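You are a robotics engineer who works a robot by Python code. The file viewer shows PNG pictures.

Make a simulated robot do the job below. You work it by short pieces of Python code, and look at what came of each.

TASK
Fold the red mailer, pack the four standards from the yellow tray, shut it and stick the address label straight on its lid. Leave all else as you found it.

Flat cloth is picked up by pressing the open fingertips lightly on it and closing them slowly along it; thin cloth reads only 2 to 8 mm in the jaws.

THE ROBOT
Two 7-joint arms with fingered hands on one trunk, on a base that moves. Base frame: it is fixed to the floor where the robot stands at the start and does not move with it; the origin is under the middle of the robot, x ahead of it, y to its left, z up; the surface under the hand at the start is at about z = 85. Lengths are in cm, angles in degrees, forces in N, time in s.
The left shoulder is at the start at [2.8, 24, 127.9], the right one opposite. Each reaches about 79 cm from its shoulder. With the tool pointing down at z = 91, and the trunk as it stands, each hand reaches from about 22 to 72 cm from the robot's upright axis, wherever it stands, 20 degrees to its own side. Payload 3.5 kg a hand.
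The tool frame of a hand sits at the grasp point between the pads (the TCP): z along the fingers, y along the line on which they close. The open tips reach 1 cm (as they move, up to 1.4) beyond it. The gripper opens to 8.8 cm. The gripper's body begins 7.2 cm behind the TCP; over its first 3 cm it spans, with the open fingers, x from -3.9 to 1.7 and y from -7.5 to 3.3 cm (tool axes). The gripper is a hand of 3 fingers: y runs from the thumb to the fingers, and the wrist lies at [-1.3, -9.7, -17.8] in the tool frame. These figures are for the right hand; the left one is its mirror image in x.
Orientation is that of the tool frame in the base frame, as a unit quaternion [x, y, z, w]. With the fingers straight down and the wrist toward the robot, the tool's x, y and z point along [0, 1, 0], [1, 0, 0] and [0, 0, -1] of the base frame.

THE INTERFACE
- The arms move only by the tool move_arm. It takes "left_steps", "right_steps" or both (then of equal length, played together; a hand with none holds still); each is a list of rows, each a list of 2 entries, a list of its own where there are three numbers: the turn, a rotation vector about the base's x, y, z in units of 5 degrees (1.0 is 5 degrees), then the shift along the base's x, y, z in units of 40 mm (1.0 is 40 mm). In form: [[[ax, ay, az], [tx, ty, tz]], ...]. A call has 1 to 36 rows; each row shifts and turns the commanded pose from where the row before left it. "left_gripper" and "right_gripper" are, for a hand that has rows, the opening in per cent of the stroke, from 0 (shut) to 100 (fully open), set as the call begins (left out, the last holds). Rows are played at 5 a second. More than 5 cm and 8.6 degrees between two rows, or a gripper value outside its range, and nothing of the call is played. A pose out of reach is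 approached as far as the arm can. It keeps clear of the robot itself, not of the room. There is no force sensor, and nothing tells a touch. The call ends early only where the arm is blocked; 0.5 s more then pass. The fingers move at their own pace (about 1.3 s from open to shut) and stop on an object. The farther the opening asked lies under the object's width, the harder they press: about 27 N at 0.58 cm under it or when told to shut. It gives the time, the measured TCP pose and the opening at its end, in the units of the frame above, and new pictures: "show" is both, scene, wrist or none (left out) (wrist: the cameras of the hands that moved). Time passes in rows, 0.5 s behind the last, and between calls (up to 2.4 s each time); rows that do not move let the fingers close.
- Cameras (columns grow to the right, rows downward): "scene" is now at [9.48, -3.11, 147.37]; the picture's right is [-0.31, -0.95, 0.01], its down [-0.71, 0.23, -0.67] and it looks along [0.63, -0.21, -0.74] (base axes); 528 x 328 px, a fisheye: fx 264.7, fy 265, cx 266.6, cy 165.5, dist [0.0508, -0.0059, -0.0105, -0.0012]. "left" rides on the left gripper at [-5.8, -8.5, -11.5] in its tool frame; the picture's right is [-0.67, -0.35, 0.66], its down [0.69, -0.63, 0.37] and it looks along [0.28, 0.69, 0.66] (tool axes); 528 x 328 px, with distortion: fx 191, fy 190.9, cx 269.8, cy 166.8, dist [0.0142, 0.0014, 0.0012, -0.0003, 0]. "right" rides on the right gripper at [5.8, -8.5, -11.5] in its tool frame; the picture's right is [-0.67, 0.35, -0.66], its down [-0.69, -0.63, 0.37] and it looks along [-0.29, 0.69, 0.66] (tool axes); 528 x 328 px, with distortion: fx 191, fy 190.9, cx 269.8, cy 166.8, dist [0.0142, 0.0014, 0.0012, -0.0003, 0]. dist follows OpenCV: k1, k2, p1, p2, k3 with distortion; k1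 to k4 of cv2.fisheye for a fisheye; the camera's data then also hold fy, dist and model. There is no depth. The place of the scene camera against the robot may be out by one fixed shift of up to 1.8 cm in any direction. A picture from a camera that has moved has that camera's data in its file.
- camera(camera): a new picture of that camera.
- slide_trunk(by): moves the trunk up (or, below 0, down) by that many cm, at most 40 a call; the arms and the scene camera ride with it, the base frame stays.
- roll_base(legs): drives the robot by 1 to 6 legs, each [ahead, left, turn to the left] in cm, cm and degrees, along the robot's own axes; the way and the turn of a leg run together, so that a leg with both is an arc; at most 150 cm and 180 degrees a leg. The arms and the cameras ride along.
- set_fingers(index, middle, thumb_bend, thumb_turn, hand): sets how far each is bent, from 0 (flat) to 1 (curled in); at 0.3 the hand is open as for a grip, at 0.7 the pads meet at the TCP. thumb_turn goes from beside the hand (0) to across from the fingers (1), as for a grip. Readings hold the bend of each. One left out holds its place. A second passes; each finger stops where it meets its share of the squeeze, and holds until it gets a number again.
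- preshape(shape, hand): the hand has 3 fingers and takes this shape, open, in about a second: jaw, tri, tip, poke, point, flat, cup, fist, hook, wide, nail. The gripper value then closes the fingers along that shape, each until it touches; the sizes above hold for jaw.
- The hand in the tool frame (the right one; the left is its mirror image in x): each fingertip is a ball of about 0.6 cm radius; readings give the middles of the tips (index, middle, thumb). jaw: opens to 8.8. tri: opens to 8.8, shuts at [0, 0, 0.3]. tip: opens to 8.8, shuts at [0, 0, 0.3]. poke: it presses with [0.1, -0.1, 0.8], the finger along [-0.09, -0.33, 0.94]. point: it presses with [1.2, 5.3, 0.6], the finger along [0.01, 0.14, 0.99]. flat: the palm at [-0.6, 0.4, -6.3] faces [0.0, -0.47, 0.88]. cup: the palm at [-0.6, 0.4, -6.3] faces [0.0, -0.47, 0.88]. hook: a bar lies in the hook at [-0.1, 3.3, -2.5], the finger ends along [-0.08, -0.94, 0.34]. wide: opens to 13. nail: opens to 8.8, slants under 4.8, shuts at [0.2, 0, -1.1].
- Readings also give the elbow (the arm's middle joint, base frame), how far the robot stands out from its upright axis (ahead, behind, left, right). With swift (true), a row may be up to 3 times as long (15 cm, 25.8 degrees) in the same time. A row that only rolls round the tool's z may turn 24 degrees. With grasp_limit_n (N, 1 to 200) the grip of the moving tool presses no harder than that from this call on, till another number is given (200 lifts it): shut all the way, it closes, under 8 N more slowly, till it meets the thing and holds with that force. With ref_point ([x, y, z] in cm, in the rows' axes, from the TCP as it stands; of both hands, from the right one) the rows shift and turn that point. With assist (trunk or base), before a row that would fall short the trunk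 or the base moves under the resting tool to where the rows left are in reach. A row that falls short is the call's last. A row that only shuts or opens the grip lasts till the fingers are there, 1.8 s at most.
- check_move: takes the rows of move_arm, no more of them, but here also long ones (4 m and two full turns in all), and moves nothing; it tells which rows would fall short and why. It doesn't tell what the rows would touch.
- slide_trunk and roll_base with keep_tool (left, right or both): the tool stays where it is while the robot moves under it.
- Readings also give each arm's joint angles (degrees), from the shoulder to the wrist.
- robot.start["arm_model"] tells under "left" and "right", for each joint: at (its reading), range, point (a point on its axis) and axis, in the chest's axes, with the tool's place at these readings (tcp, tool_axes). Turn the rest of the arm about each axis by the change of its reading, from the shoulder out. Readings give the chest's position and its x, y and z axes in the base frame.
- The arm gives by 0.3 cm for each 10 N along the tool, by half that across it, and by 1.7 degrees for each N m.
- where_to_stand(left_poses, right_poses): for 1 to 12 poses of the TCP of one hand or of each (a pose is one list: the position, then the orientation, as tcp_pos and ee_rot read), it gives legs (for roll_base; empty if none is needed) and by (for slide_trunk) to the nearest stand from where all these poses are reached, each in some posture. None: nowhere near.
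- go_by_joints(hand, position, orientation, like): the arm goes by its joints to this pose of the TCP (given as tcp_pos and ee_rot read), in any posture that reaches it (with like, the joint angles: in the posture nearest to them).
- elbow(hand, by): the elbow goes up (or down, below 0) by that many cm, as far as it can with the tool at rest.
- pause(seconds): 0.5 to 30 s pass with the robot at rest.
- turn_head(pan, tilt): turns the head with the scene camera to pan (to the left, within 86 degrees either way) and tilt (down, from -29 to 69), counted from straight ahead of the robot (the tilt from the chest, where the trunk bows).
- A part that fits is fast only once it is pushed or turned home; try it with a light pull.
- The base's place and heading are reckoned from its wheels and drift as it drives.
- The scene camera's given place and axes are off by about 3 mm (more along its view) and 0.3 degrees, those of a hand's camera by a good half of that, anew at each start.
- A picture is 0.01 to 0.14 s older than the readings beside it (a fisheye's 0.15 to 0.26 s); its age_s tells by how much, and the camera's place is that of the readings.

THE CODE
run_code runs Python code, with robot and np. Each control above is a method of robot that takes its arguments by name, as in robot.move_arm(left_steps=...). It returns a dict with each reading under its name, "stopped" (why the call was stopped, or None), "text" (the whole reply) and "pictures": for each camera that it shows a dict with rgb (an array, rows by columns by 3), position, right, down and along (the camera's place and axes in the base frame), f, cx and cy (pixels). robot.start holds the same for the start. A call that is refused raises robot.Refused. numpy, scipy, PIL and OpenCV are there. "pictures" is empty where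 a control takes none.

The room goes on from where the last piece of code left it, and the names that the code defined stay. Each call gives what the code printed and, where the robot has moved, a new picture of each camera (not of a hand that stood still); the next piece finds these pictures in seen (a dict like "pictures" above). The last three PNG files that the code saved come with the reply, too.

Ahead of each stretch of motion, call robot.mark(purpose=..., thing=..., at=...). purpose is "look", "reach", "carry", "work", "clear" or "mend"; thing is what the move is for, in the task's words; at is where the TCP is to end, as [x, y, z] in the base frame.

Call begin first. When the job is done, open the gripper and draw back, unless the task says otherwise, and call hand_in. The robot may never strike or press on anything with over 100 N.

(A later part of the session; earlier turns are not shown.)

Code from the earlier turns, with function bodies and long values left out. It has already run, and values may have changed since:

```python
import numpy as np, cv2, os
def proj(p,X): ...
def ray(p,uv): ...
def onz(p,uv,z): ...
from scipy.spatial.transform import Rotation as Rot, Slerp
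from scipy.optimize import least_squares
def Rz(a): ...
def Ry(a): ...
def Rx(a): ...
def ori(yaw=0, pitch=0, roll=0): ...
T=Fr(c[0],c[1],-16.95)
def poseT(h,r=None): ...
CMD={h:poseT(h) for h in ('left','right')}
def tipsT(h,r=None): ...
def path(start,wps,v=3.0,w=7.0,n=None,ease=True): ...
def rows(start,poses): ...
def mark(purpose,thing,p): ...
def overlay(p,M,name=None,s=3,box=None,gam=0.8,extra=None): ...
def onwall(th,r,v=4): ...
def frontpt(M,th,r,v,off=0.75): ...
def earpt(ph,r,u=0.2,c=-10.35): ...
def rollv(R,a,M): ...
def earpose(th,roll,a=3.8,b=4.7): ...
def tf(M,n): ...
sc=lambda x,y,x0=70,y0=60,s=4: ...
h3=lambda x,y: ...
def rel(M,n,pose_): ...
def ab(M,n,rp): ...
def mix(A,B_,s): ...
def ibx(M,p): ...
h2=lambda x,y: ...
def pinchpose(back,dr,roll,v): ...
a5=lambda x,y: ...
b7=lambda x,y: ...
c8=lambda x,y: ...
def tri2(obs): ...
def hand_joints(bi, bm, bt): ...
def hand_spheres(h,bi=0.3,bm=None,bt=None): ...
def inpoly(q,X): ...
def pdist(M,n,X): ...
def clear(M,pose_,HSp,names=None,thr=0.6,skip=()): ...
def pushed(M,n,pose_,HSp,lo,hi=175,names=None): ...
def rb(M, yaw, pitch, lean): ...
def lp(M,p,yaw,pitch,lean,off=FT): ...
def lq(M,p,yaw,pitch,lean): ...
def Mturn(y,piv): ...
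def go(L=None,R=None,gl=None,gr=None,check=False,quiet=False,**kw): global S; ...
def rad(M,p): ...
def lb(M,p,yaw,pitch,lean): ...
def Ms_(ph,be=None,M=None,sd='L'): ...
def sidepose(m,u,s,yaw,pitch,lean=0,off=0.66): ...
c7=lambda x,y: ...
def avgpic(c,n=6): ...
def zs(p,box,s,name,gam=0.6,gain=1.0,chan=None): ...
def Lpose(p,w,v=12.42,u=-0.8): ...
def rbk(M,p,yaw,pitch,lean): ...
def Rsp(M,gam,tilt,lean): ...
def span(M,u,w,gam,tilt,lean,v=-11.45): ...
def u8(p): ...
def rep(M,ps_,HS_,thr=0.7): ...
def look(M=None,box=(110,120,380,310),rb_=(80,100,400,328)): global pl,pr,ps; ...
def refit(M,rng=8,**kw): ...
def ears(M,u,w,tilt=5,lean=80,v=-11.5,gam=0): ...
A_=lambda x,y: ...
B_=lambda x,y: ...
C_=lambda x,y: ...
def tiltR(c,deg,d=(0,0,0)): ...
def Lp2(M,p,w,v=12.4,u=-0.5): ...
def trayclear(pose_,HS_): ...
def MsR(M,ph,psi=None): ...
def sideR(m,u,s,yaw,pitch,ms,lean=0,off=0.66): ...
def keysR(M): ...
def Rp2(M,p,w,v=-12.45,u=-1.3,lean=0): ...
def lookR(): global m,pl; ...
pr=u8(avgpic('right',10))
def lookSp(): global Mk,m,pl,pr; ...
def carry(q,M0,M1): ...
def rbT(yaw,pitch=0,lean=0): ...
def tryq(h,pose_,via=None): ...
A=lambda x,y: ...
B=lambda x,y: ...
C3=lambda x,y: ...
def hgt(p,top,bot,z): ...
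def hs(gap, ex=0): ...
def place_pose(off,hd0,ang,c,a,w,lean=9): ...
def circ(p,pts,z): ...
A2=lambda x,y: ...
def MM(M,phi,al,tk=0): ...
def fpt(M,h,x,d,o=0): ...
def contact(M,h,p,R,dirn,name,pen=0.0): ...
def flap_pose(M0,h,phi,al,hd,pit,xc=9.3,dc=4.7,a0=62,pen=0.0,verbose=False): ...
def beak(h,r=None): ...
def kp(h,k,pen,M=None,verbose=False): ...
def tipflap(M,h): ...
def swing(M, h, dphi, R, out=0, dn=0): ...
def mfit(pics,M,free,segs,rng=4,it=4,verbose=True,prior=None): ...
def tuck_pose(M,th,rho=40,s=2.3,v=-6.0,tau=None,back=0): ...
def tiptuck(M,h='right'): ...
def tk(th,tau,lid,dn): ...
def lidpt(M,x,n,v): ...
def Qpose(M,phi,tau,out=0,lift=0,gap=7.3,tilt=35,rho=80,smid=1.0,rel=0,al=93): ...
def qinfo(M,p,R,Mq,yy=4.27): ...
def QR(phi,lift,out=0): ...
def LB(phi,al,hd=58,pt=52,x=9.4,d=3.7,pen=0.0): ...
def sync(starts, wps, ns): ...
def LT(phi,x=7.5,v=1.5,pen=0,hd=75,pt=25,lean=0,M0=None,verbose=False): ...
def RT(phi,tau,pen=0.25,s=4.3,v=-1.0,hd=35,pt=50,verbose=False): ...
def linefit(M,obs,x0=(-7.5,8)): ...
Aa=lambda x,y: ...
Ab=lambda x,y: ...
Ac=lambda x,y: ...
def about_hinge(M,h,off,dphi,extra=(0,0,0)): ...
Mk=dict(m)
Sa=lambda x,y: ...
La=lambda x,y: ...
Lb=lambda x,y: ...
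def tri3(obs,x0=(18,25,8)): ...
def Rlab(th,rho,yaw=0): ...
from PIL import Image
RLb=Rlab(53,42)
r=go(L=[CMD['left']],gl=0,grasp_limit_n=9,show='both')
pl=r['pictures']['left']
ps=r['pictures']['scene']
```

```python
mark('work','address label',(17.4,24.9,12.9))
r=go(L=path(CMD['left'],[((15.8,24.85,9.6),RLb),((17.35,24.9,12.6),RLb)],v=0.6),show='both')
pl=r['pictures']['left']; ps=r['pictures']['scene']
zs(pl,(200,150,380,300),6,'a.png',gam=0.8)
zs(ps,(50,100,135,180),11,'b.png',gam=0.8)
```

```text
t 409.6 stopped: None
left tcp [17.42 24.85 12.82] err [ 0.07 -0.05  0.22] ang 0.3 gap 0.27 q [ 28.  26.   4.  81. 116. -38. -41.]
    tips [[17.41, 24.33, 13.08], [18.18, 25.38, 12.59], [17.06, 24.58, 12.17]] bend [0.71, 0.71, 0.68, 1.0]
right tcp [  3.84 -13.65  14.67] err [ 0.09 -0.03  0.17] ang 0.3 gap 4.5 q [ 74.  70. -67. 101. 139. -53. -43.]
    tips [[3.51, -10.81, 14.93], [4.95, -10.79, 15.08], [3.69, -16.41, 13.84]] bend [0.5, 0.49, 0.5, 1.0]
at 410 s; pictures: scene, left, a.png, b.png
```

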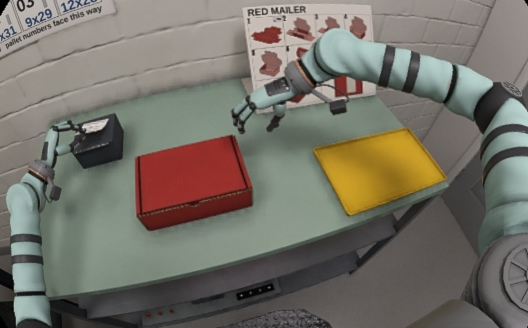

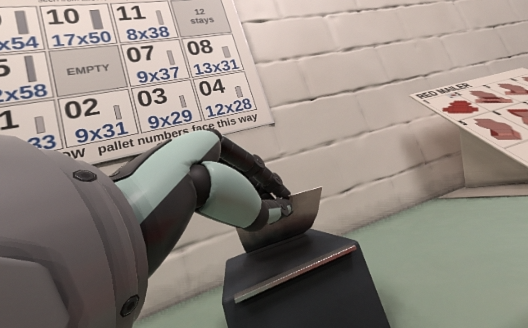

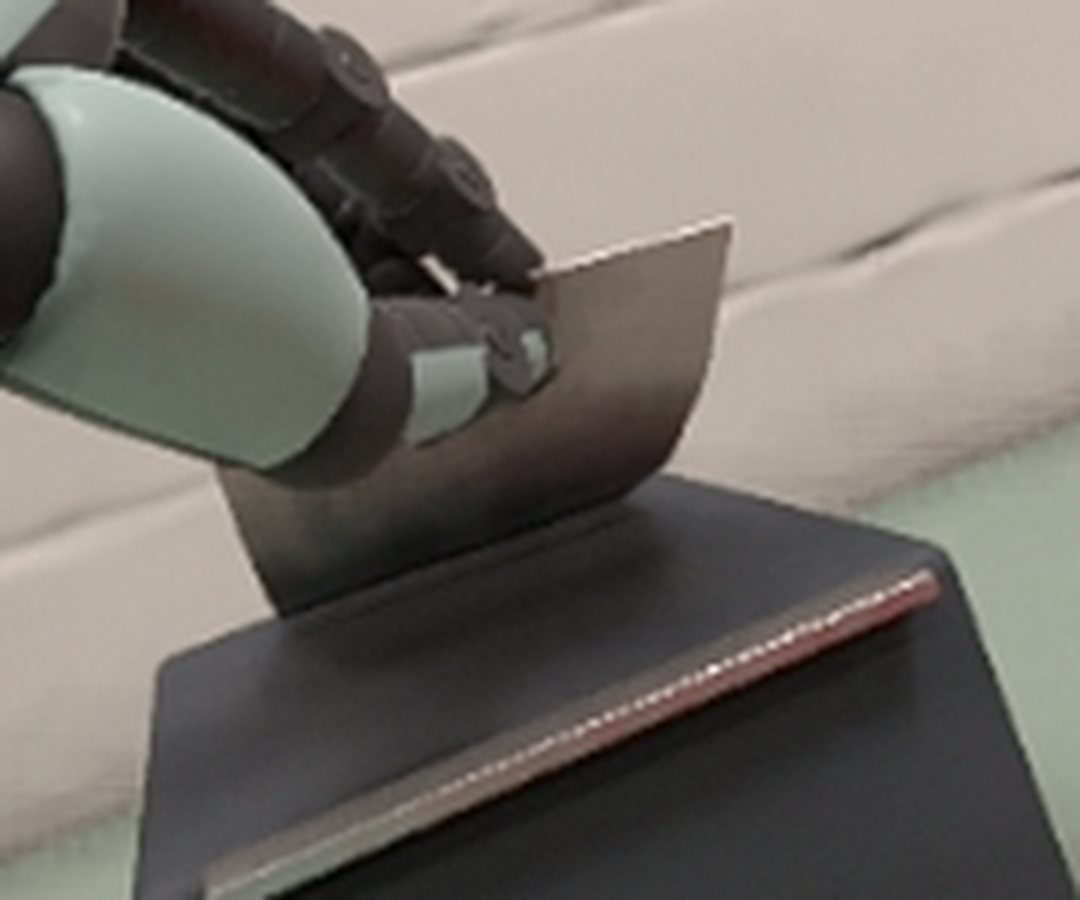

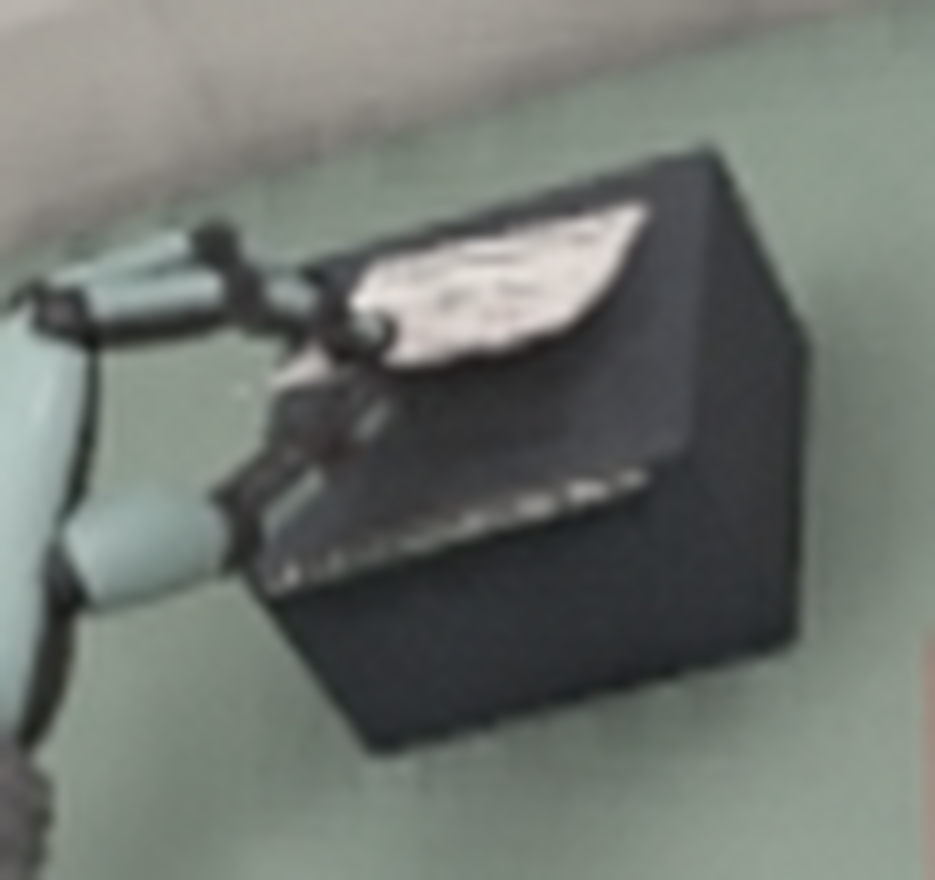

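```python
mark('carry','address label',(2.5,-0.6,19.3))
Lp=path(CMD['left'],[((18.3,24.8,17.0),RLb),((17.0,22.5,19.8),RLb),((9,9,20.2),RLb),((2.5,-0.6,19.3),RLb)],v=1.7)
r=go(L=Lp,check=True)
```

```text
left 25 rows; max step 2.1 cm 0.0 deg
every row is in reach
left fingertips at the last pose, as now bent (base frame): [[55.0, -33.9, 104.8], [56.0, -33.2, 104.3], [54.7, -33.6, 103.9]]
at 410 s; pictures: scene
```

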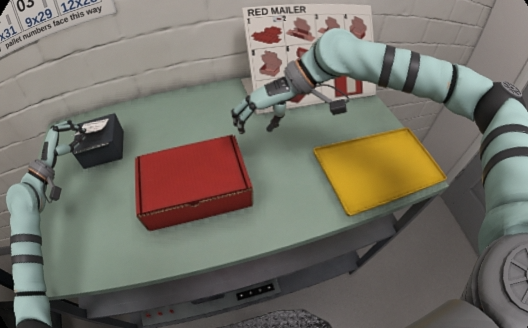

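```python
r=go(L=Lp)
look()
zs(pl,(170,130,400,328),4,'a.png',gam=0.8)
zs(ps,(125,85,275,235),7,'b.png',gam=0.8)
Image.fromarray(pr['rgb']).resize((1056,656),Image.LANCZOS).save('c.png')
```

```text
t 415.2 stopped: None
left tcp [ 2.56 -0.75 19.48] err [ 0.06 -0.15  0.18] ang 0.5 gap 0.28 q [ 18.   8. -25. 124.  15. -38.  42.]
    tips [[2.45, -1.22, 19.66], [3.25, -0.21, 19.21], [2.26, -0.91, 18.71]] bend [0.72, 0.71, 0.67, 1.0]
right tcp [  3.68 -13.72  14.64] err [-0.06 -0.1   0.14] ang 0.3 gap 4.5 q [ 73.  69. -67. 101. 139. -53. -43.]
    tips [[3.36, -10.88, 14.9], [4.8, -10.86, 15.05], [3.53, -16.48, 13.81]] bend [0.5, 0.49, 0.5, 1.0]
at 415 s; pictures: scene, left, a.png, b.png, c.png
```

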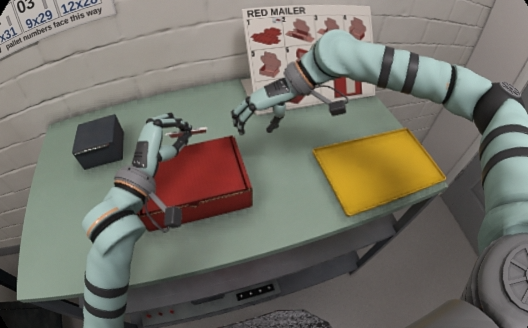

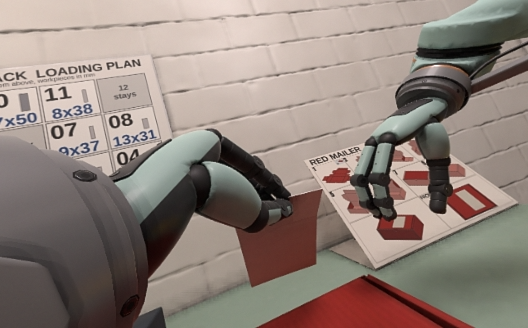

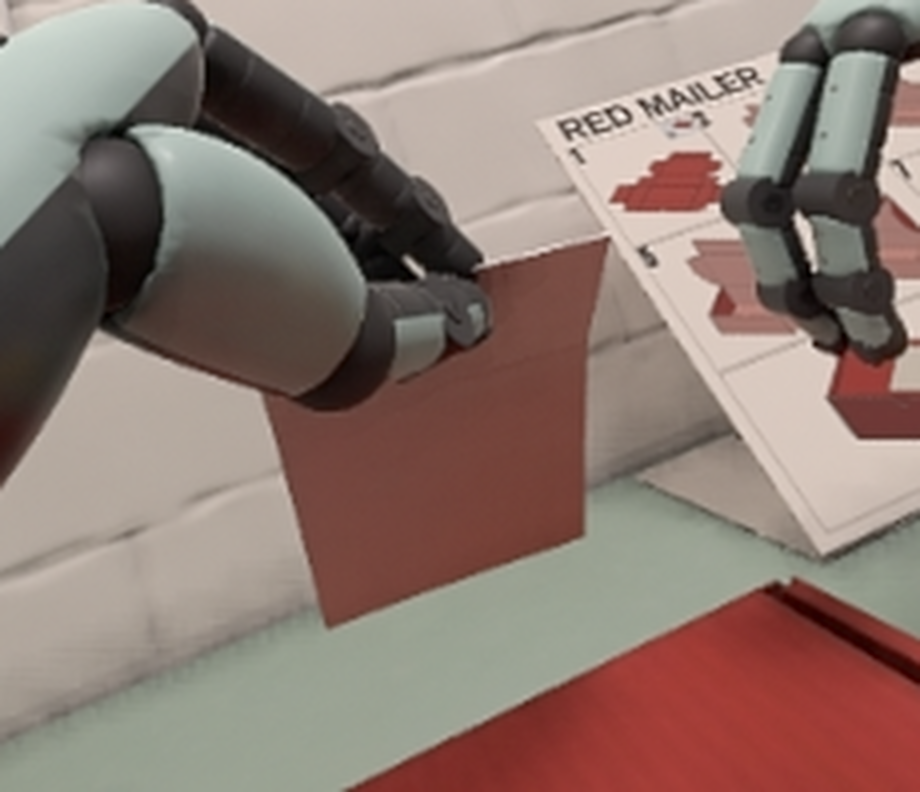

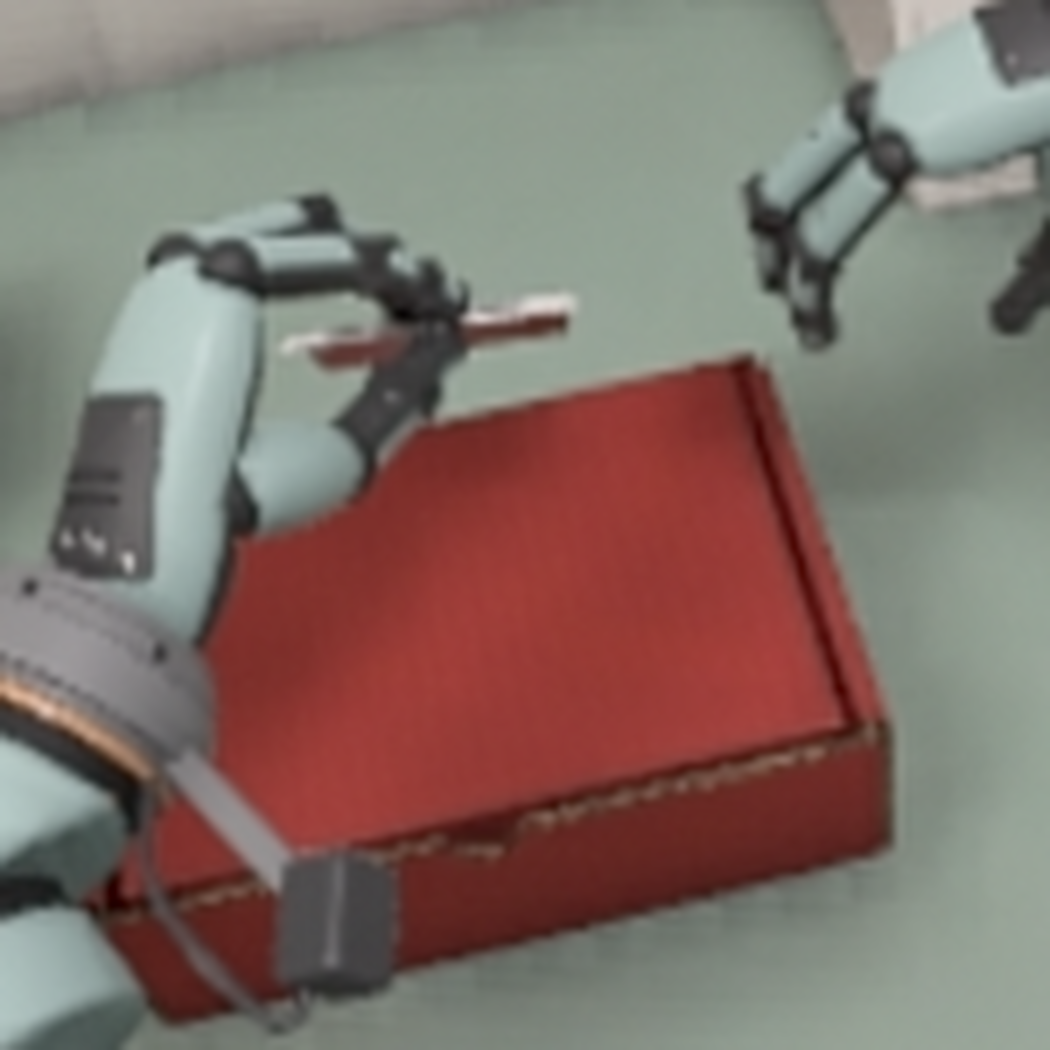

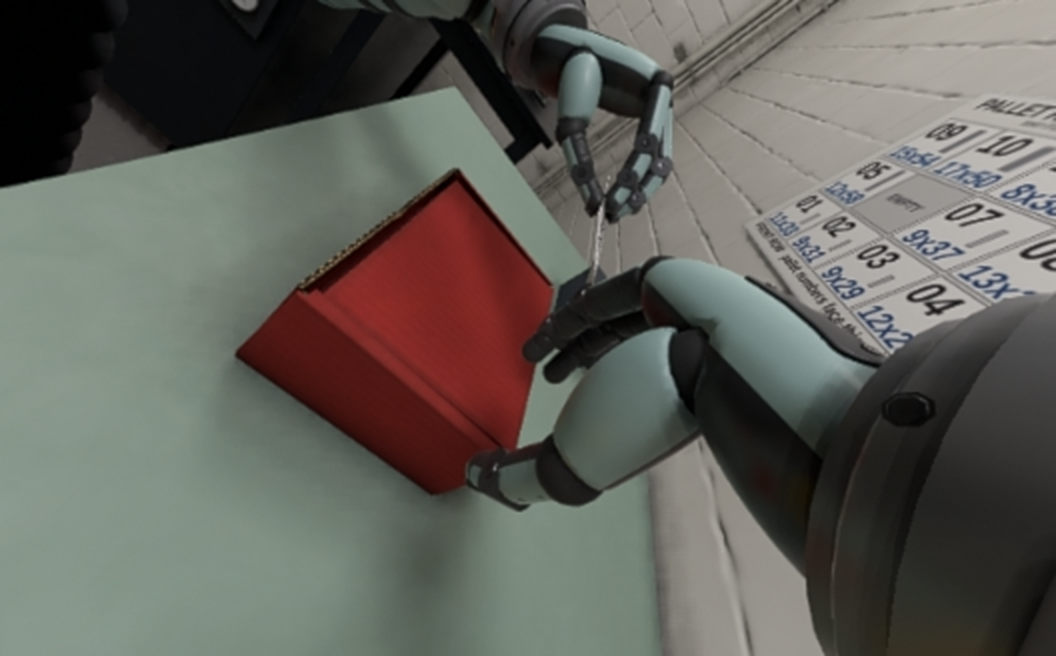

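```python
zs(pl,(225,175,335,295),9,'a.png',gam=0.8)
zs(ps,(158,118,214,146),18,'b.png',gam=0.8)
zs(pl,(350,160,528,260),6,'c.png',gam=0.9)
NR=tri3([(pl,sc(609,238,170,130,4)),(ps,sc(577,298,125,85,7))],(1,-4,20))
FR=tri3([(pl,sc(585,535,170,130,4)),(ps,sc(568,330,125,85,7))],(9,-4,12))
FL=tri3([(pl,sc(328,630,170,130,4)),(ps,sc(318,368,125,85,7))],(9,3,12))
print(NR,FR,FL)
print(np.linalg.norm(NR[0]-FR[0]),np.linalg.norm(FL[0]-FR[0]))
```

```text
(array([ 1.97, -4.36, 19.33]), 0.48) (array([ 8.99, -4.12, 11.55]), 0.2) (array([ 9.38,  3.24, 11.82]), 1.8)
10.481717416530556 7.3752694866018285
at 415 s; pictures: a.png, b.png, c.png
```

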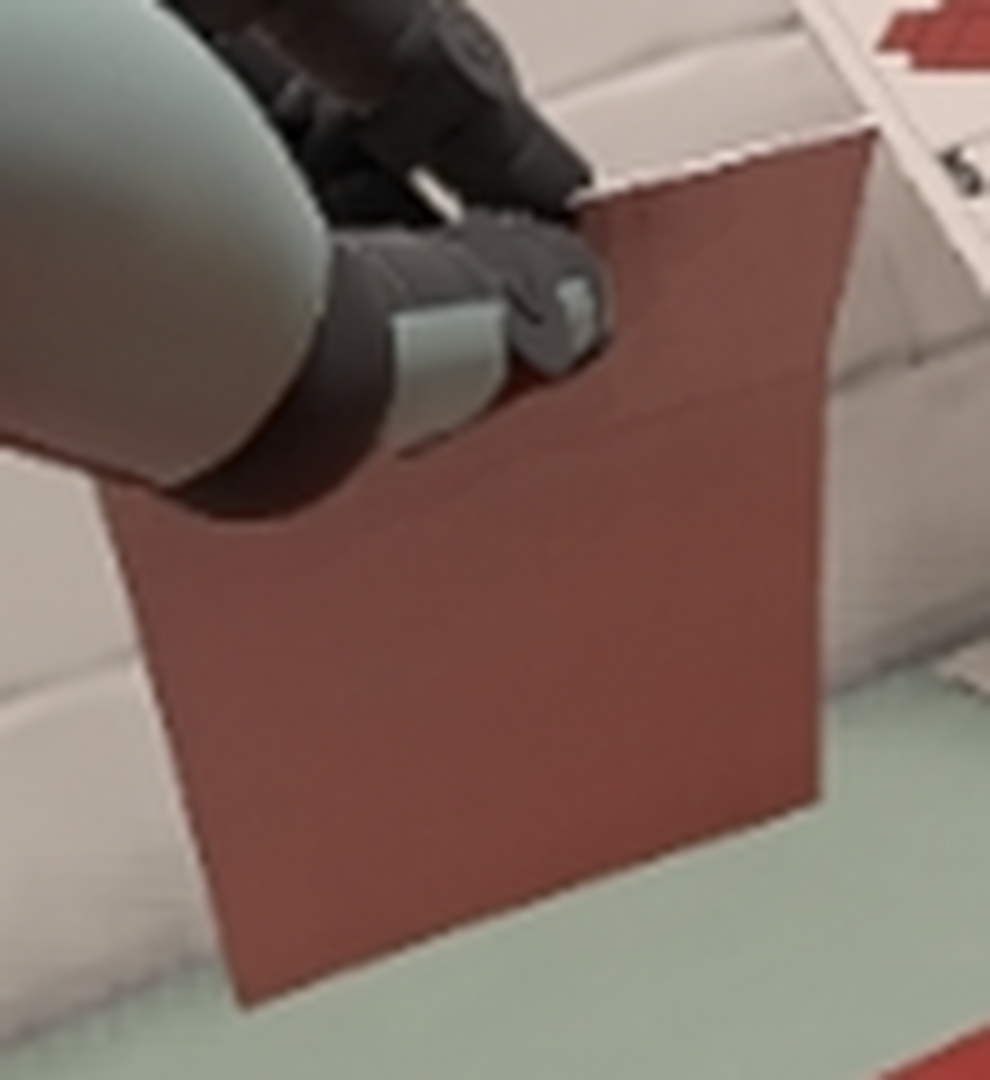

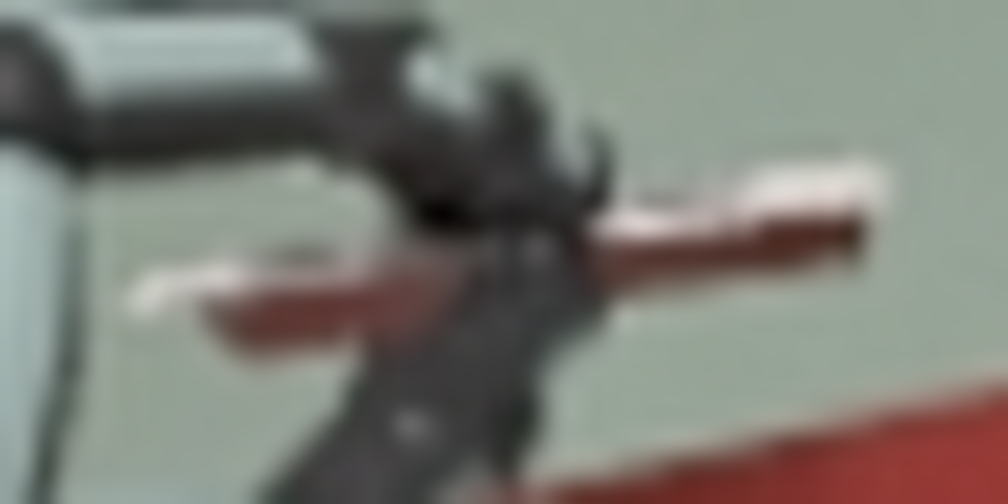

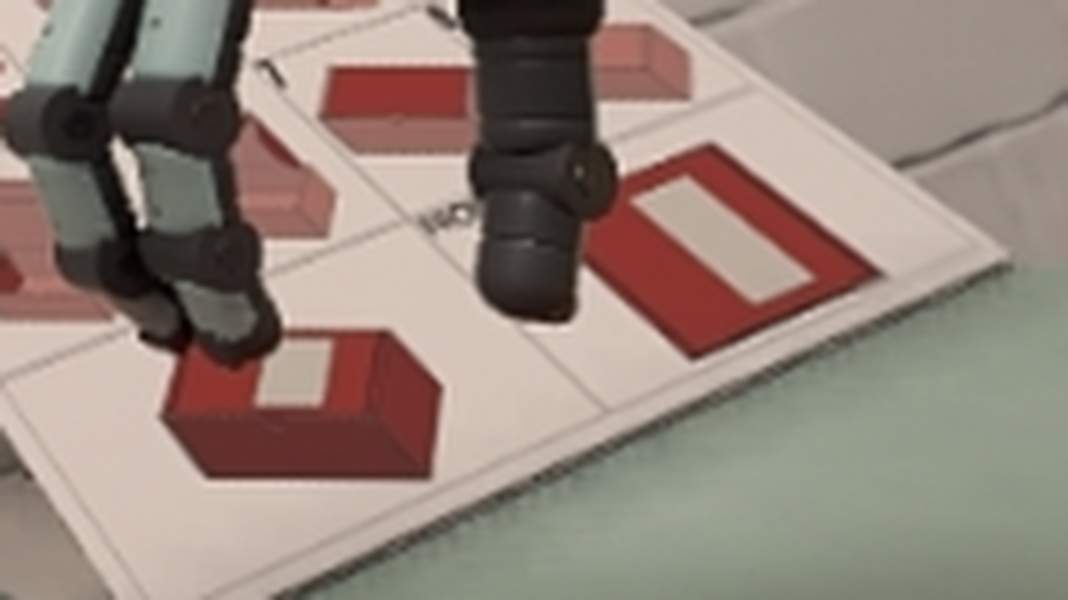

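```python
LW,LL=7.6,11.4
def lab_pt(x,s,t):
    # x: near-edge centre u,v,w, yaw, roll, a1, a2, s1 ; s along from near edge, t across (+left)
    u,v,w,yaw,roll,a1,a2,s1=x[:8]
    s_a=min(s,s1); s_b=max(0,s-s1)
    q=np.array([s_a*np.cos(np.radians(a1))+s_b*np.cos(np.radians(a2)),t,-s_a*np.sin(np.radians(a1))-s_b*np.sin(np.radians(a2))])
    return np.array([u,v,w])+Rz(yaw)@Rx(roll)@q
A=lambda x,y:np.array(sc(x,y,225,175,9)); B=lambda x,y:np.array(sc(x,y,158,118,18))
def dl(p,uv,a,b):
    a=proj(p,T.w(a)); b=proj(p,T.w(b)); d=(b-a)/np.linalg.norm(b-a); return (uv-a)@np.array([d[1],-d[0]])
def res(x):
    P=lambda s,t:lab_pt(x,s,t); h=LW/2; e=[]
    for p,uv,q,wt in ((pl,A(880,126),P(0,-h),1),(pl,A(821,798),P(LL,-h),1),(pl,A(243,1012),P(LL,h),1),(pl,A(829,368),P(x[7],-h),0.5),
                   (ps,B(880,203),P(0,-h),0.7),(ps,B(135,308),P(0,h),0.7),(ps,B(862,258),P(LL,-h),0.7),(ps,B(243,357),P(LL,h),0.7)):
        e+=list((proj(p,T.w(q))-uv)*wt)
    e.append(dl(pl,A(100,482),P(x[7],h),P(LL,h))); e.append(dl(pl,A(590,203),P(0,-h),P(0,h)))
    return np.array(e)
r_=least_squares(res,[1.7,-0.6,19.5,0,0,35,48,2.5]); xl=r_.x; print(xl.round(2),r_.fun.round(1))
for s in (0,xl[7],LL): print([lab_pt(xl,s,t).round(2) for t in(-3.8,3.8)])
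im=cv2.resize(pr['rgb'][70:190,250:350],None,fx=8,fy=8,interpolation=cv2.INTER_LANCZOS4)
im=(np.clip(im/255.,0,1)**0.7*255).astype(np.uint8)
for s in (0,xl[7],6,LL):
    for t,c in ((-3.8,(0,255,0)),(3.8,(0,0,255))):
        uv=(proj(pr,T.w(lab_pt(xl,s,t)))-[250,70]+0.5)*8; cv2.circle(im,tuple(int(k) for k in uv),4,c,1)
Image.fromarray(im).save('a.png')
segs=[('base',(-7.5,-11),(-7.5,11)),('back',(14.6,10.4),(14.6,-10.4)),('front',(-7.6,11.5),(-14.6,11.5)),('front',(-7.6,-11.5),(-14.6,-11.5))]
M2=mfit([ps,pr],Mk,['u','v','yaw'],segs,3,3)
print(T.l(ps['position']),Mk)
```

```text
[ 1.98 -0.62 19.55 -2.46  2.66 34.44 53.13  4.24] [ 0.5 -0.3  0.5  0.4 -0.5  0.1 -0.6 -0.   1.  -0.7 -0.3 -0.1  0.9 -0.9  0.6 -1.   0.9 -0.2]
[array([ 1.81, -4.41, 19.37]), array([ 2.14,  3.18, 19.72])]
[array([ 5.31, -4.45, 16.97]), array([ 5.64,  3.14, 17.33])]
[array([ 9.62, -4.37, 11.26]), array([ 9.94,  3.22, 11.61])]
{'u': 2.75, 'v': 1.25, 'yaw': -0.61} n [64 34] rms 0.48
[-32.06  -3.1   51.34] {'u': 2.67263458983892, 'v': 1.373835644666812, 'yaw': 0.26918369192599695, 'front': 88.5, 'back': 89.14034223323624, 'lid': 91, 'tuck': 88, 'efL': 90, 'ebL': 90, 'sideL': 90, 'spL': 82, 'inL': 98, 'flL': 87, 'efR': 90, 'ebR': 90, 'sideR': 90, 'spR': 80, 'inR': 100, 'flR': 87, 'w': 0.05, 'tx': 0, 'ty': 0}
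at 415 s; pictures: a.png
```

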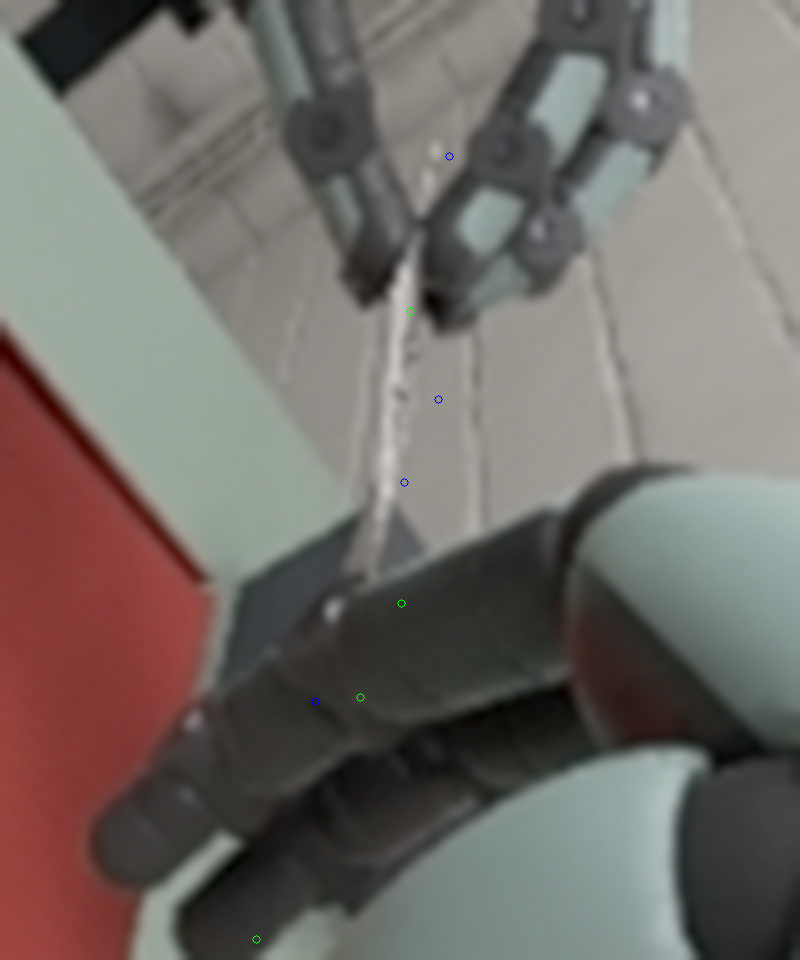

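```python
tp=tipsT('left')
print('right cam tips',[((proj(pr,T.w(q))-[250,70]+0.5)*8).round(0) for q in tp])
print('left cam tips',[((proj(pl,T.w(q))-[225,175]+0.5)*9).round(0) for q in tp])
print('scene tips',[((proj(ps,T.w(q))-[158,118]+0.5)*18).round(0) for q in tp])
zs(pr,(282,80,318,150),14,'a.png',gam=0.9)
print(T.l(pr['position']),T.l(pl['position']))
overlay(pl,Mk,'b.png',2,(0,0,528,328))
```

```text
right cam tips [array([457., 259.]), array([459., 297.]), array([394., 279.])]
left cam tips [array([531., 203.]), array([424., 289.]), array([539., 319.])]
scene tips [array([571., 188.]), array([470., 189.]), array([560., 278.])]
[ -3.79 -23.89  23.45] [-12.61   2.77  20.11]
at 415 s; pictures: a.png, b.png
```

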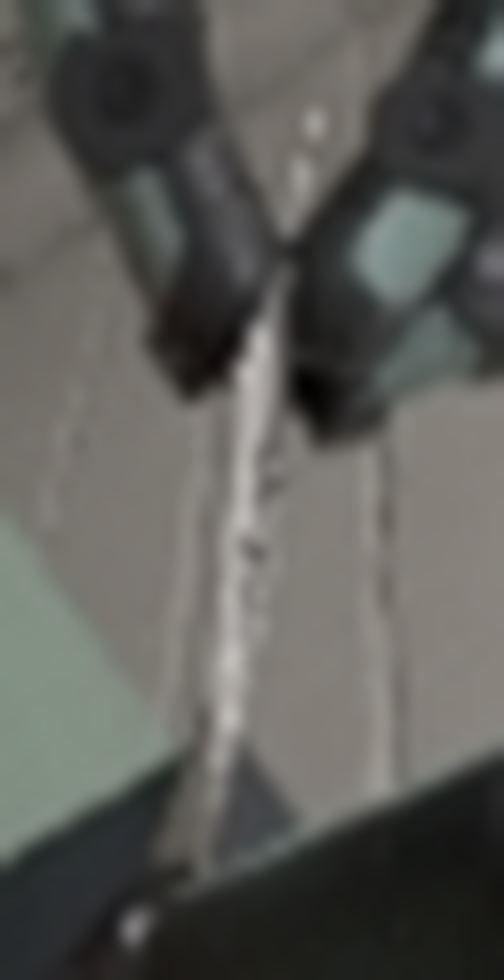

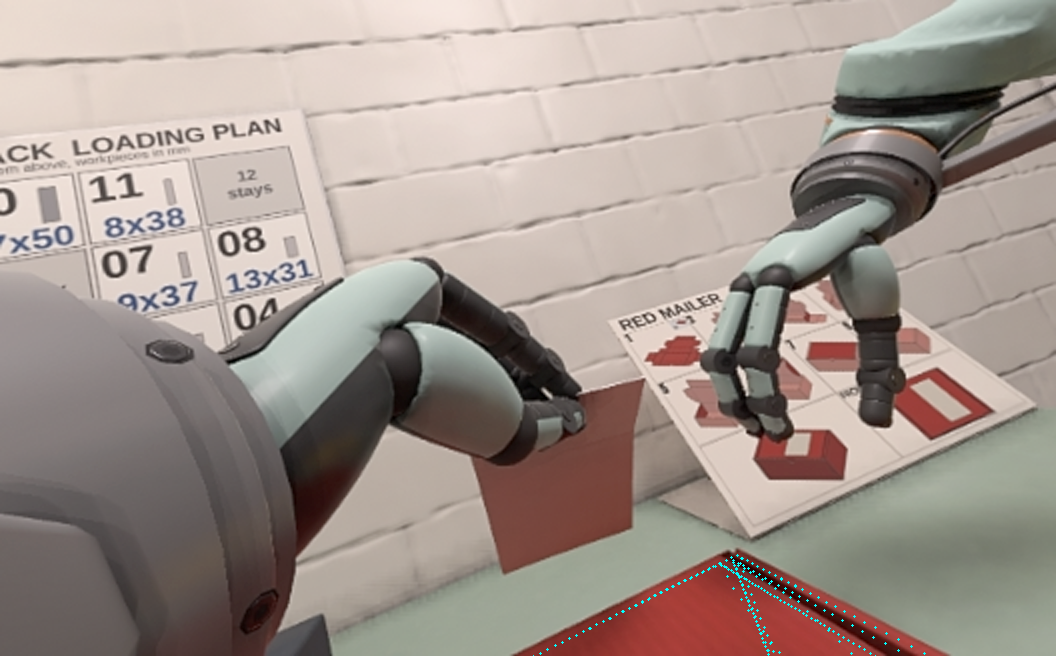

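```python
pA,RA=poseT('left')
lat=Rz(xl[3])@Rx(xl[4])@np.array([0,1,0.])
tgt=np.array([0,1,0.])
ax=np.cross(lat,tgt); Rc=Rot.from_rotvec(ax/np.linalg.norm(ax)*np.arcsin(np.linalg.norm(ax))).as_matrix()
RL2=Rc@RLb; RA2=Rc@RA
rel=lambda q:Rc@(q-pA)
print('near c',rel(lab_pt(xl,0,0)).round(2),'far c',rel(lab_pt(xl,LL,0)).round(2),'far corners',rel(lab_pt(xl,LL,-3.8)).round(2),rel(lab_pt(xl,LL,3.8)).round(2))
print('tips',[rel(q).round(2) for q in tipsT('left')])
n,C,rr=hand_spheres('left',0.72,0.71,0.67)
for wz in (9.6,9.2,8.9):
    P=np.array([-2.0,-0.7,wz])+C@RA2.T
    # distance to box cuboid
    lo=np.array([2.72-7.6,1.3-11.6,0]); hi=np.array([2.72+7.6,1.3+11.6,7.45])
    d=np.linalg.norm(np.maximum(0,np.maximum(lo-P,P-hi)),axis=1)-rr
    print(wz,{k:round(float(d[n==k].min()),2) for k in sorted(set(n)) if d[n==k].min()<3},'minw',(P[:,2]-rr).min().round(2))
for nm in ('thumbP','thumbM','thumbD','middleD','indexD'): print(nm,P[n==nm][0].round(2),P[n==nm][-1].round(2))
```

```text
near c [-0.59  0.11  0.06] far c [ 7.21  0.11 -8.05] far corners [ 7.21 -3.69 -8.05] [ 7.21  3.91 -8.05]
tips [array([-0.09, -0.47,  0.2 ]), array([ 0.67,  0.56, -0.29]), array([-0.3 , -0.21, -0.77])]
9.6 {np.str_('indexD'): 2.12, np.str_('indexM'): 2.8, np.str_('middleD'): 1.55, np.str_('middleM'): 2.2, np.str_('thumbD'): 0.6, np.str_('thumbM'): 0.95, np.str_('thumbP'): 1.46} minw 2.8
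9.2 {np.str_('indexD'): 1.72, np.str_('indexM'): 2.4, np.str_('middleD'): 1.15, np.str_('middleM'): 1.8, np.str_('thumbD'): 0.2, np.str_('thumbM'): 0.55, np.str_('thumbP'): 1.14} minw 2.4
8.9 {np.str_('indexD'): 1.42, np.str_('indexM'): 2.1, np.str_('middleD'): 0.85, np.str_('middleM'): 1.5, np.str_('thumbD'): -0.1, np.str_('thumbM'): 0.25, np.str_('thumbP'): 0.92} minw 2.1
thumbP [-8.94  3.76 10.71] [-6.23  1.69  8.75]
thumbM [-6.23  1.69  8.75] [-3.41 -0.02  8.42]
thumbD [-3.41 -0.02  8.42] [-2.44 -0.95  7.97]
middleD [-1.69  0.73  9.63] [-1.12 -0.1   8.9 ]
indexD [-2.59 -0.38 10.23] [-1.97 -1.04  9.47]
at 415 s; pictures: none, as the robot has not moved
```

```python
eL=np.array([0.06,-0.13,0.18])
mark('carry','address label',(1.41,-0.81,15.9))
r=go(L=path(CMD['left'],[(np.array([1.41,-0.81,15.9])-eL,RL2)],v=0.8))
look()
zs(pl,(225,175,335,295),9,'a.png',gam=0.8)
zs(ps,(158,128,222,166),16,'b.png',gam=0.8)
Image.fromarray(pr['rgb']).resize((1056,656),Image.LANCZOS).save('c.png')
```

```text
t 417.3 stopped: None
left tcp [ 1.35 -0.86 15.87] err [-0.   -0.18  0.15] ang 0.4 gap 0.14 q [ 11.   6. -28. 121.   4. -28.  44.]
    tips [[1.26, -1.32, 16.07], [2.01, -0.3, 15.58], [1.05, -1.07, 15.1]] bend [0.72, 0.71, 0.68, 1.0]
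right tcp [  3.67 -13.72  14.65] err [-0.07 -0.1   0.15] ang 0.3 gap 4.5 q [ 73.  69. -67. 101. 139. -53. -43.]
    tips [[3.35, -10.88, 14.91], [4.79, -10.86, 15.06], [3.52, -16.48, 13.82]] bend [0.5, 0.49, 0.5, 1.0]
at 417 s; pictures: scene, left, a.png, b.png, c.png
```

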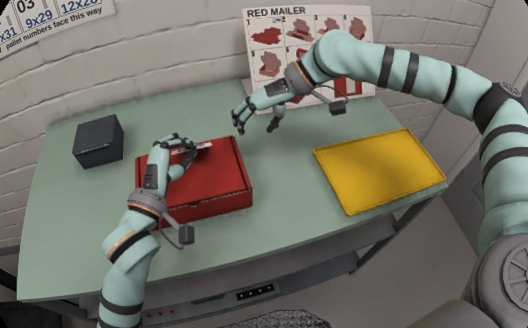

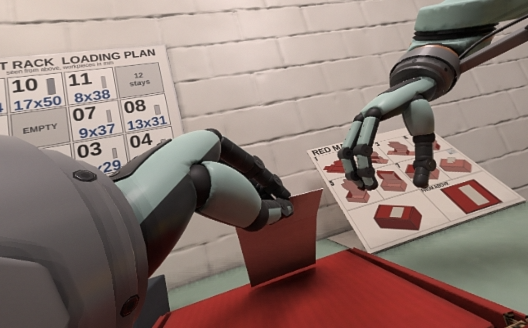

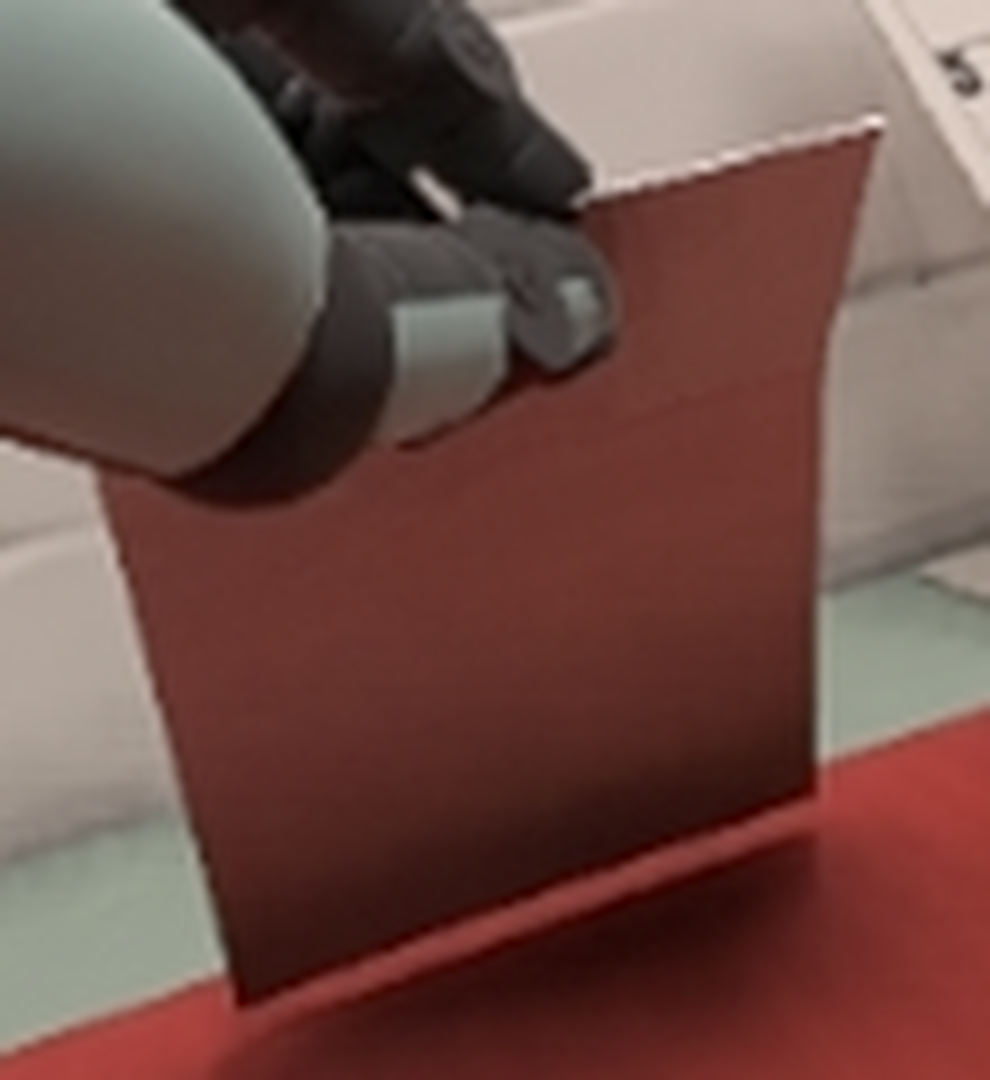

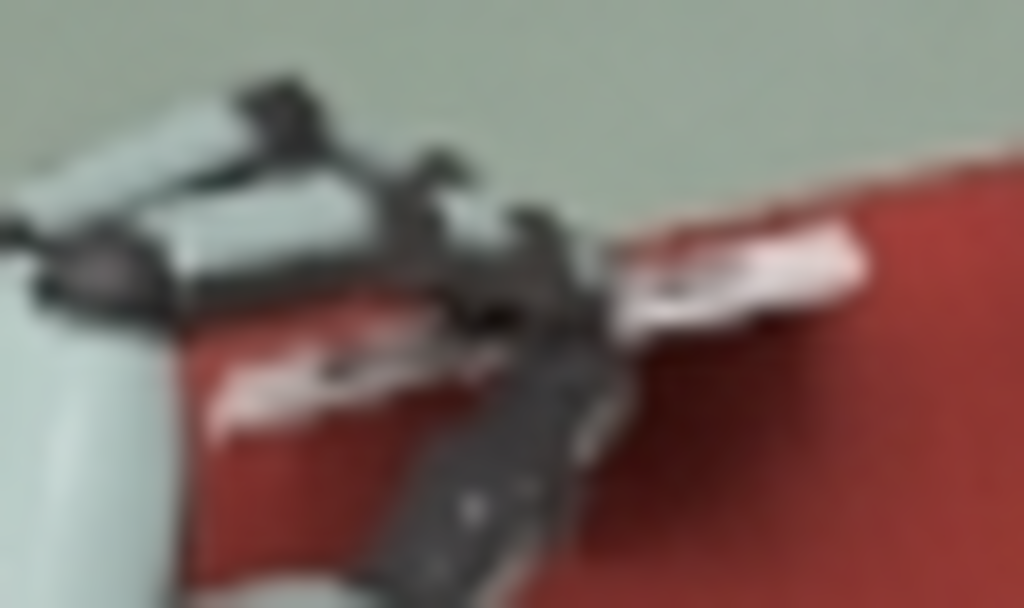

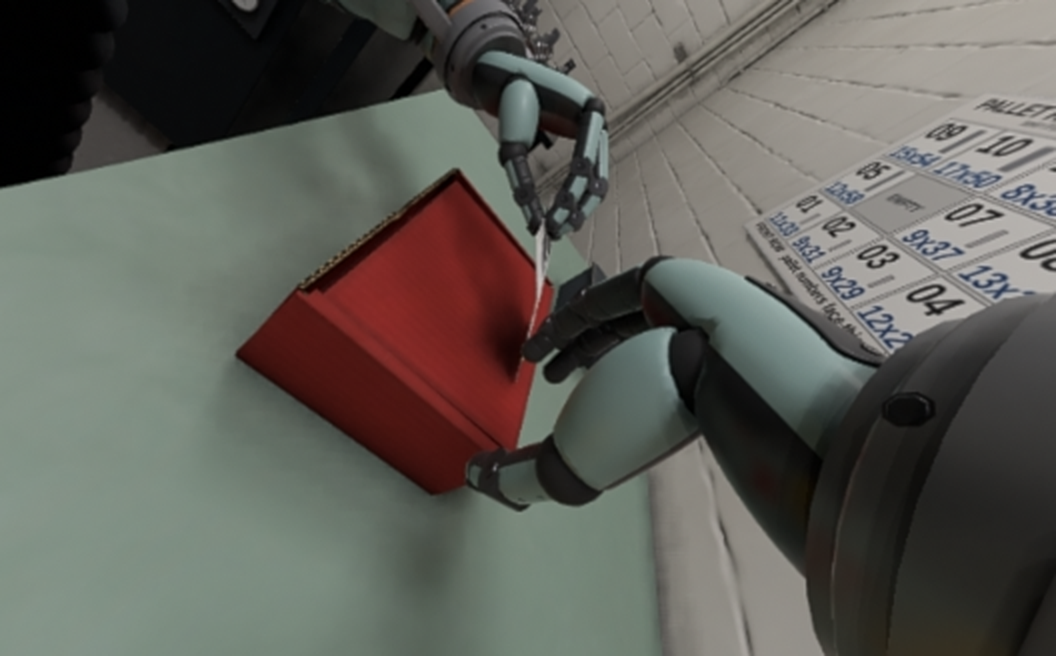

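```python
B=lambda x,y:np.array(sc(x,y,158,128,16))
def res(x):
    P=lambda s,t:lab_pt(x,s,t); h=LW/2; e=[]
    for p,uv,q,wt in ((pl,A(883,126),P(0,-h),1),(pl,A(818,796),P(LL,-h),1),(pl,A(236,1008),P(LL,h),1),(pl,A(827,366),P(x[7],-h),0.5),
                   (ps,B(868,283),P(0,-h),0.7),(ps,B(212,436),P(0,h),0.7)):
        e+=list((proj(p,T.w(q))-uv)*wt)
    e.append(dl(pl,A(97,475),P(x[7],h),P(LL,h))); e.append(dl(pl,A(590,203),P(0,-h),P(0,h)))
    e.append((x[7]-3.8)*0.3)
    return np.array(e)
r_=least_squares(res,[0.7,-0.7,16,0,0,35,50,3.5]); x2=r_.x; print(x2.round(2),r_.fun.round(1))
for s in (0,x2[7],LL): print([lab_pt(x2,s,t).round(2) for t in(-3.8,3.8)])
for w in (7.25,7.45):
    a=T.l(onz(pl,A(0,1055),85+w)); b=T.l(onz(pl,A(990,708),85+w)); print('rear edge',a.round(2),b.round(2),np.degrees(np.arctan2(b[0]-a[0],a[1]-b[1])).round(1))
a=T.l(onz(pl,A(236,1008),85+7.85)); b=T.l(onz(pl,A(818,796),85+7.85)); print('label far edge',a.round(2),b.round(2),np.degrees(np.arctan2(b[0]-a[0],a[1]-b[1])).round(1))
zs(pr,(245,100,295,200),9,'a.png',gam=0.8)
print([((proj(pr,T.w(lab_pt(x2,s,t)))-[245,100]+0.5)*9).round(0) for s in (0,x2[7],LL) for t in (-3.8,3.8)])
```

```text
[ 0.77 -0.72 16.05  0.33 -0.2  35.51 51.53  4.09] [ 0.5 -0.3  0.1 -0.   0.  -0.  -0.2 -0.  -0.  -0.6 -0.1 -0.6  0.6 -0.4  0.1]
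[array([ 0.79, -4.52, 16.07]), array([ 0.75,  3.08, 16.04])]
[array([ 4.12, -4.51, 13.69]), array([ 4.08,  3.09, 13.66])]
[array([ 8.67, -4.5 ,  7.97]), array([8.63, 3.1 , 7.94])]
rear edge [11.58  6.27  7.25] [11.51 -8.2   7.25] -0.3
rear edge [11.03  6.18  7.45] [10.97 -7.97  7.45] -0.3
label far edge [8.86 3.11 7.85] [ 8.99 -4.58  7.85] 1.0
[array([225., 172.]), array([297., -22.]), array([239., 463.]), array([302., 225.]), array([132., 833.]), array([206., 560.])]
at 417 s; pictures: a.png
```

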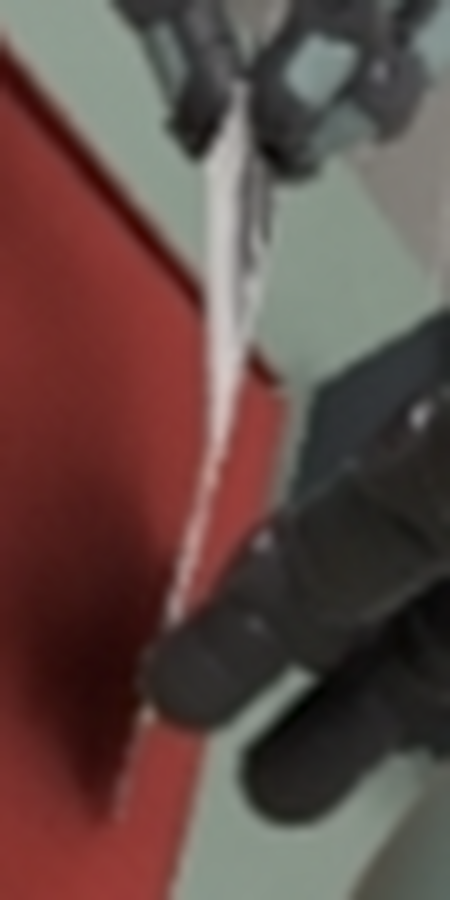

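```python
RL3=Rz(-0.5)@RL2
eL=np.array([0.0,-0.16,0.16])
arc=[(1.36,15.3),(-0.2,13.55),(-1.15,11.55),(-1.42,10.55),(-1.52,9.9)]
Lw=[(np.array([u,-0.8,w])-eL,RL3) for u,w in arc]
RS=ori(90,1,0)
Rw=[((5.5,-9.5,14.0),rb(Mk,87,8,4)),((7.2,-2.5,12.3),RS),((7.3,-0.7,10.6),RS)]
Lp=path(CMD['left'],Lw,n=20); Rp=path(CMD['right'],Rw,n=20)
go(L=Lp,R=Rp,check=True)
print(robot.check_move(right_steps=rows(CMD['right'],[(np.array(p,float),RS) for p in ((7.3,-0.7,10.6),(7.3,-0.7,7.9),(3,-0.7,7.9),(-2,-0.7,7.9))]))['text'])
nL,CL,rL=hand_spheres('left',0.72,0.71,0.67); nR,CR,rR=hand_spheres('right',0.5,0.5,0.5)
from scipy.spatial.distance import cdist
def hh(a,b,HLs=(nL,CL,rL),HRs=(nR,CR,rR)):
    D=cdist(a[0]+HLs[1]@a[1].T,b[0]+HRs[1]@b[1].T)-HLs[2][:,None]-HRs[2][None]; i,j=np.unravel_index(D.argmin(),D.shape); return round(float(D.min()),1),str(HLs[0][i]),str(HRs[0][j])
print([hh(a,b) for a,b in zip(Lp,Rp)][::2], hh(Lp[-1],(np.array([7.3,-0.7,8]),RS)))
```

```text
left 20 rows; max step 0.5 cm 0.2 deg
right 20 rows; max step 1.0 cm 1.1 deg
every row is in reach
left fingertips at the last pose, as now bent (base frame): [[51.1, -32.8, 95.2], [52.1, -32.0, 94.6], [50.9, -32.4, 94.2]]
right fingertips at the last pose, as now bent (base frame): [[60.0, -32.1, 95.5], [61.5, -32.5, 95.5], [58.9, -37.7, 95.5]]
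every row is in reach
right fingertips at the last pose, as now bent (base frame): [[51.1, -29.4, 92.8], [52.6, -29.8, 92.8], [49.9, -35.0, 92.8]]
[(8.5, 'indexD', 'middleP'), (7.7, 'indexD', 'indexD'), (6.9, 'indexD', 'indexD'), (6.2, 'indexD', 'indexD'), (5.8, 'indexD', 'indexD'), (5.5, 'middleD', 'indexD'), (5.6, 'middleD', 'indexD'), (5.9, 'middleP', 'indexM'), (5.9, 'middleP', 'indexM'), (6.0, 'middleP', 'indexM')] (5.7, 'middleP', 'indexP')
at 417 s; pictures: scene
```

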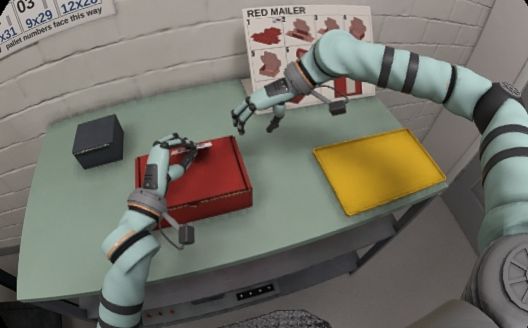

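```python
mark('carry','address label',(-1.52,-0.8,9.9))
r=go(L=Lp,R=Rp)
look()
zs(pl,(200,150,400,290),5,'a.png',gam=0.8)
zs(ps,(130,120,260,235),8,'b.png',gam=0.8)
zs(pr,(180,80,400,280),5,'c.png',gam=0.8)
```

```text
t 421.9 stopped: None
left tcp [-1.56 -0.48 10.05] err [-0.04  0.16  0.31] ang 0.7 gap 0.13 q [  2.   8. -30. 118.  -2. -14.  40.]
    tips [[-1.65, -0.94, 10.25], [-0.89, 0.07, 9.75], [-1.97, -0.8, 9.33]] bend [0.72, 0.71, 0.68, 1.0]
right tcp [ 7.36 -0.79 10.73] err [ 0.06 -0.09  0.13] ang 0.2 gap 4.5 q [ 87.  40. -78.  76. 133. -62. -30.]
    tips [[6.84, 2.02, 10.49], [8.28, 2.15, 10.46], [7.35, -3.67, 10.46]] bend [0.5, 0.49, 0.5, 1.0]
at 422 s; pictures: scene, right, left, a.png, b.png, c.png
```

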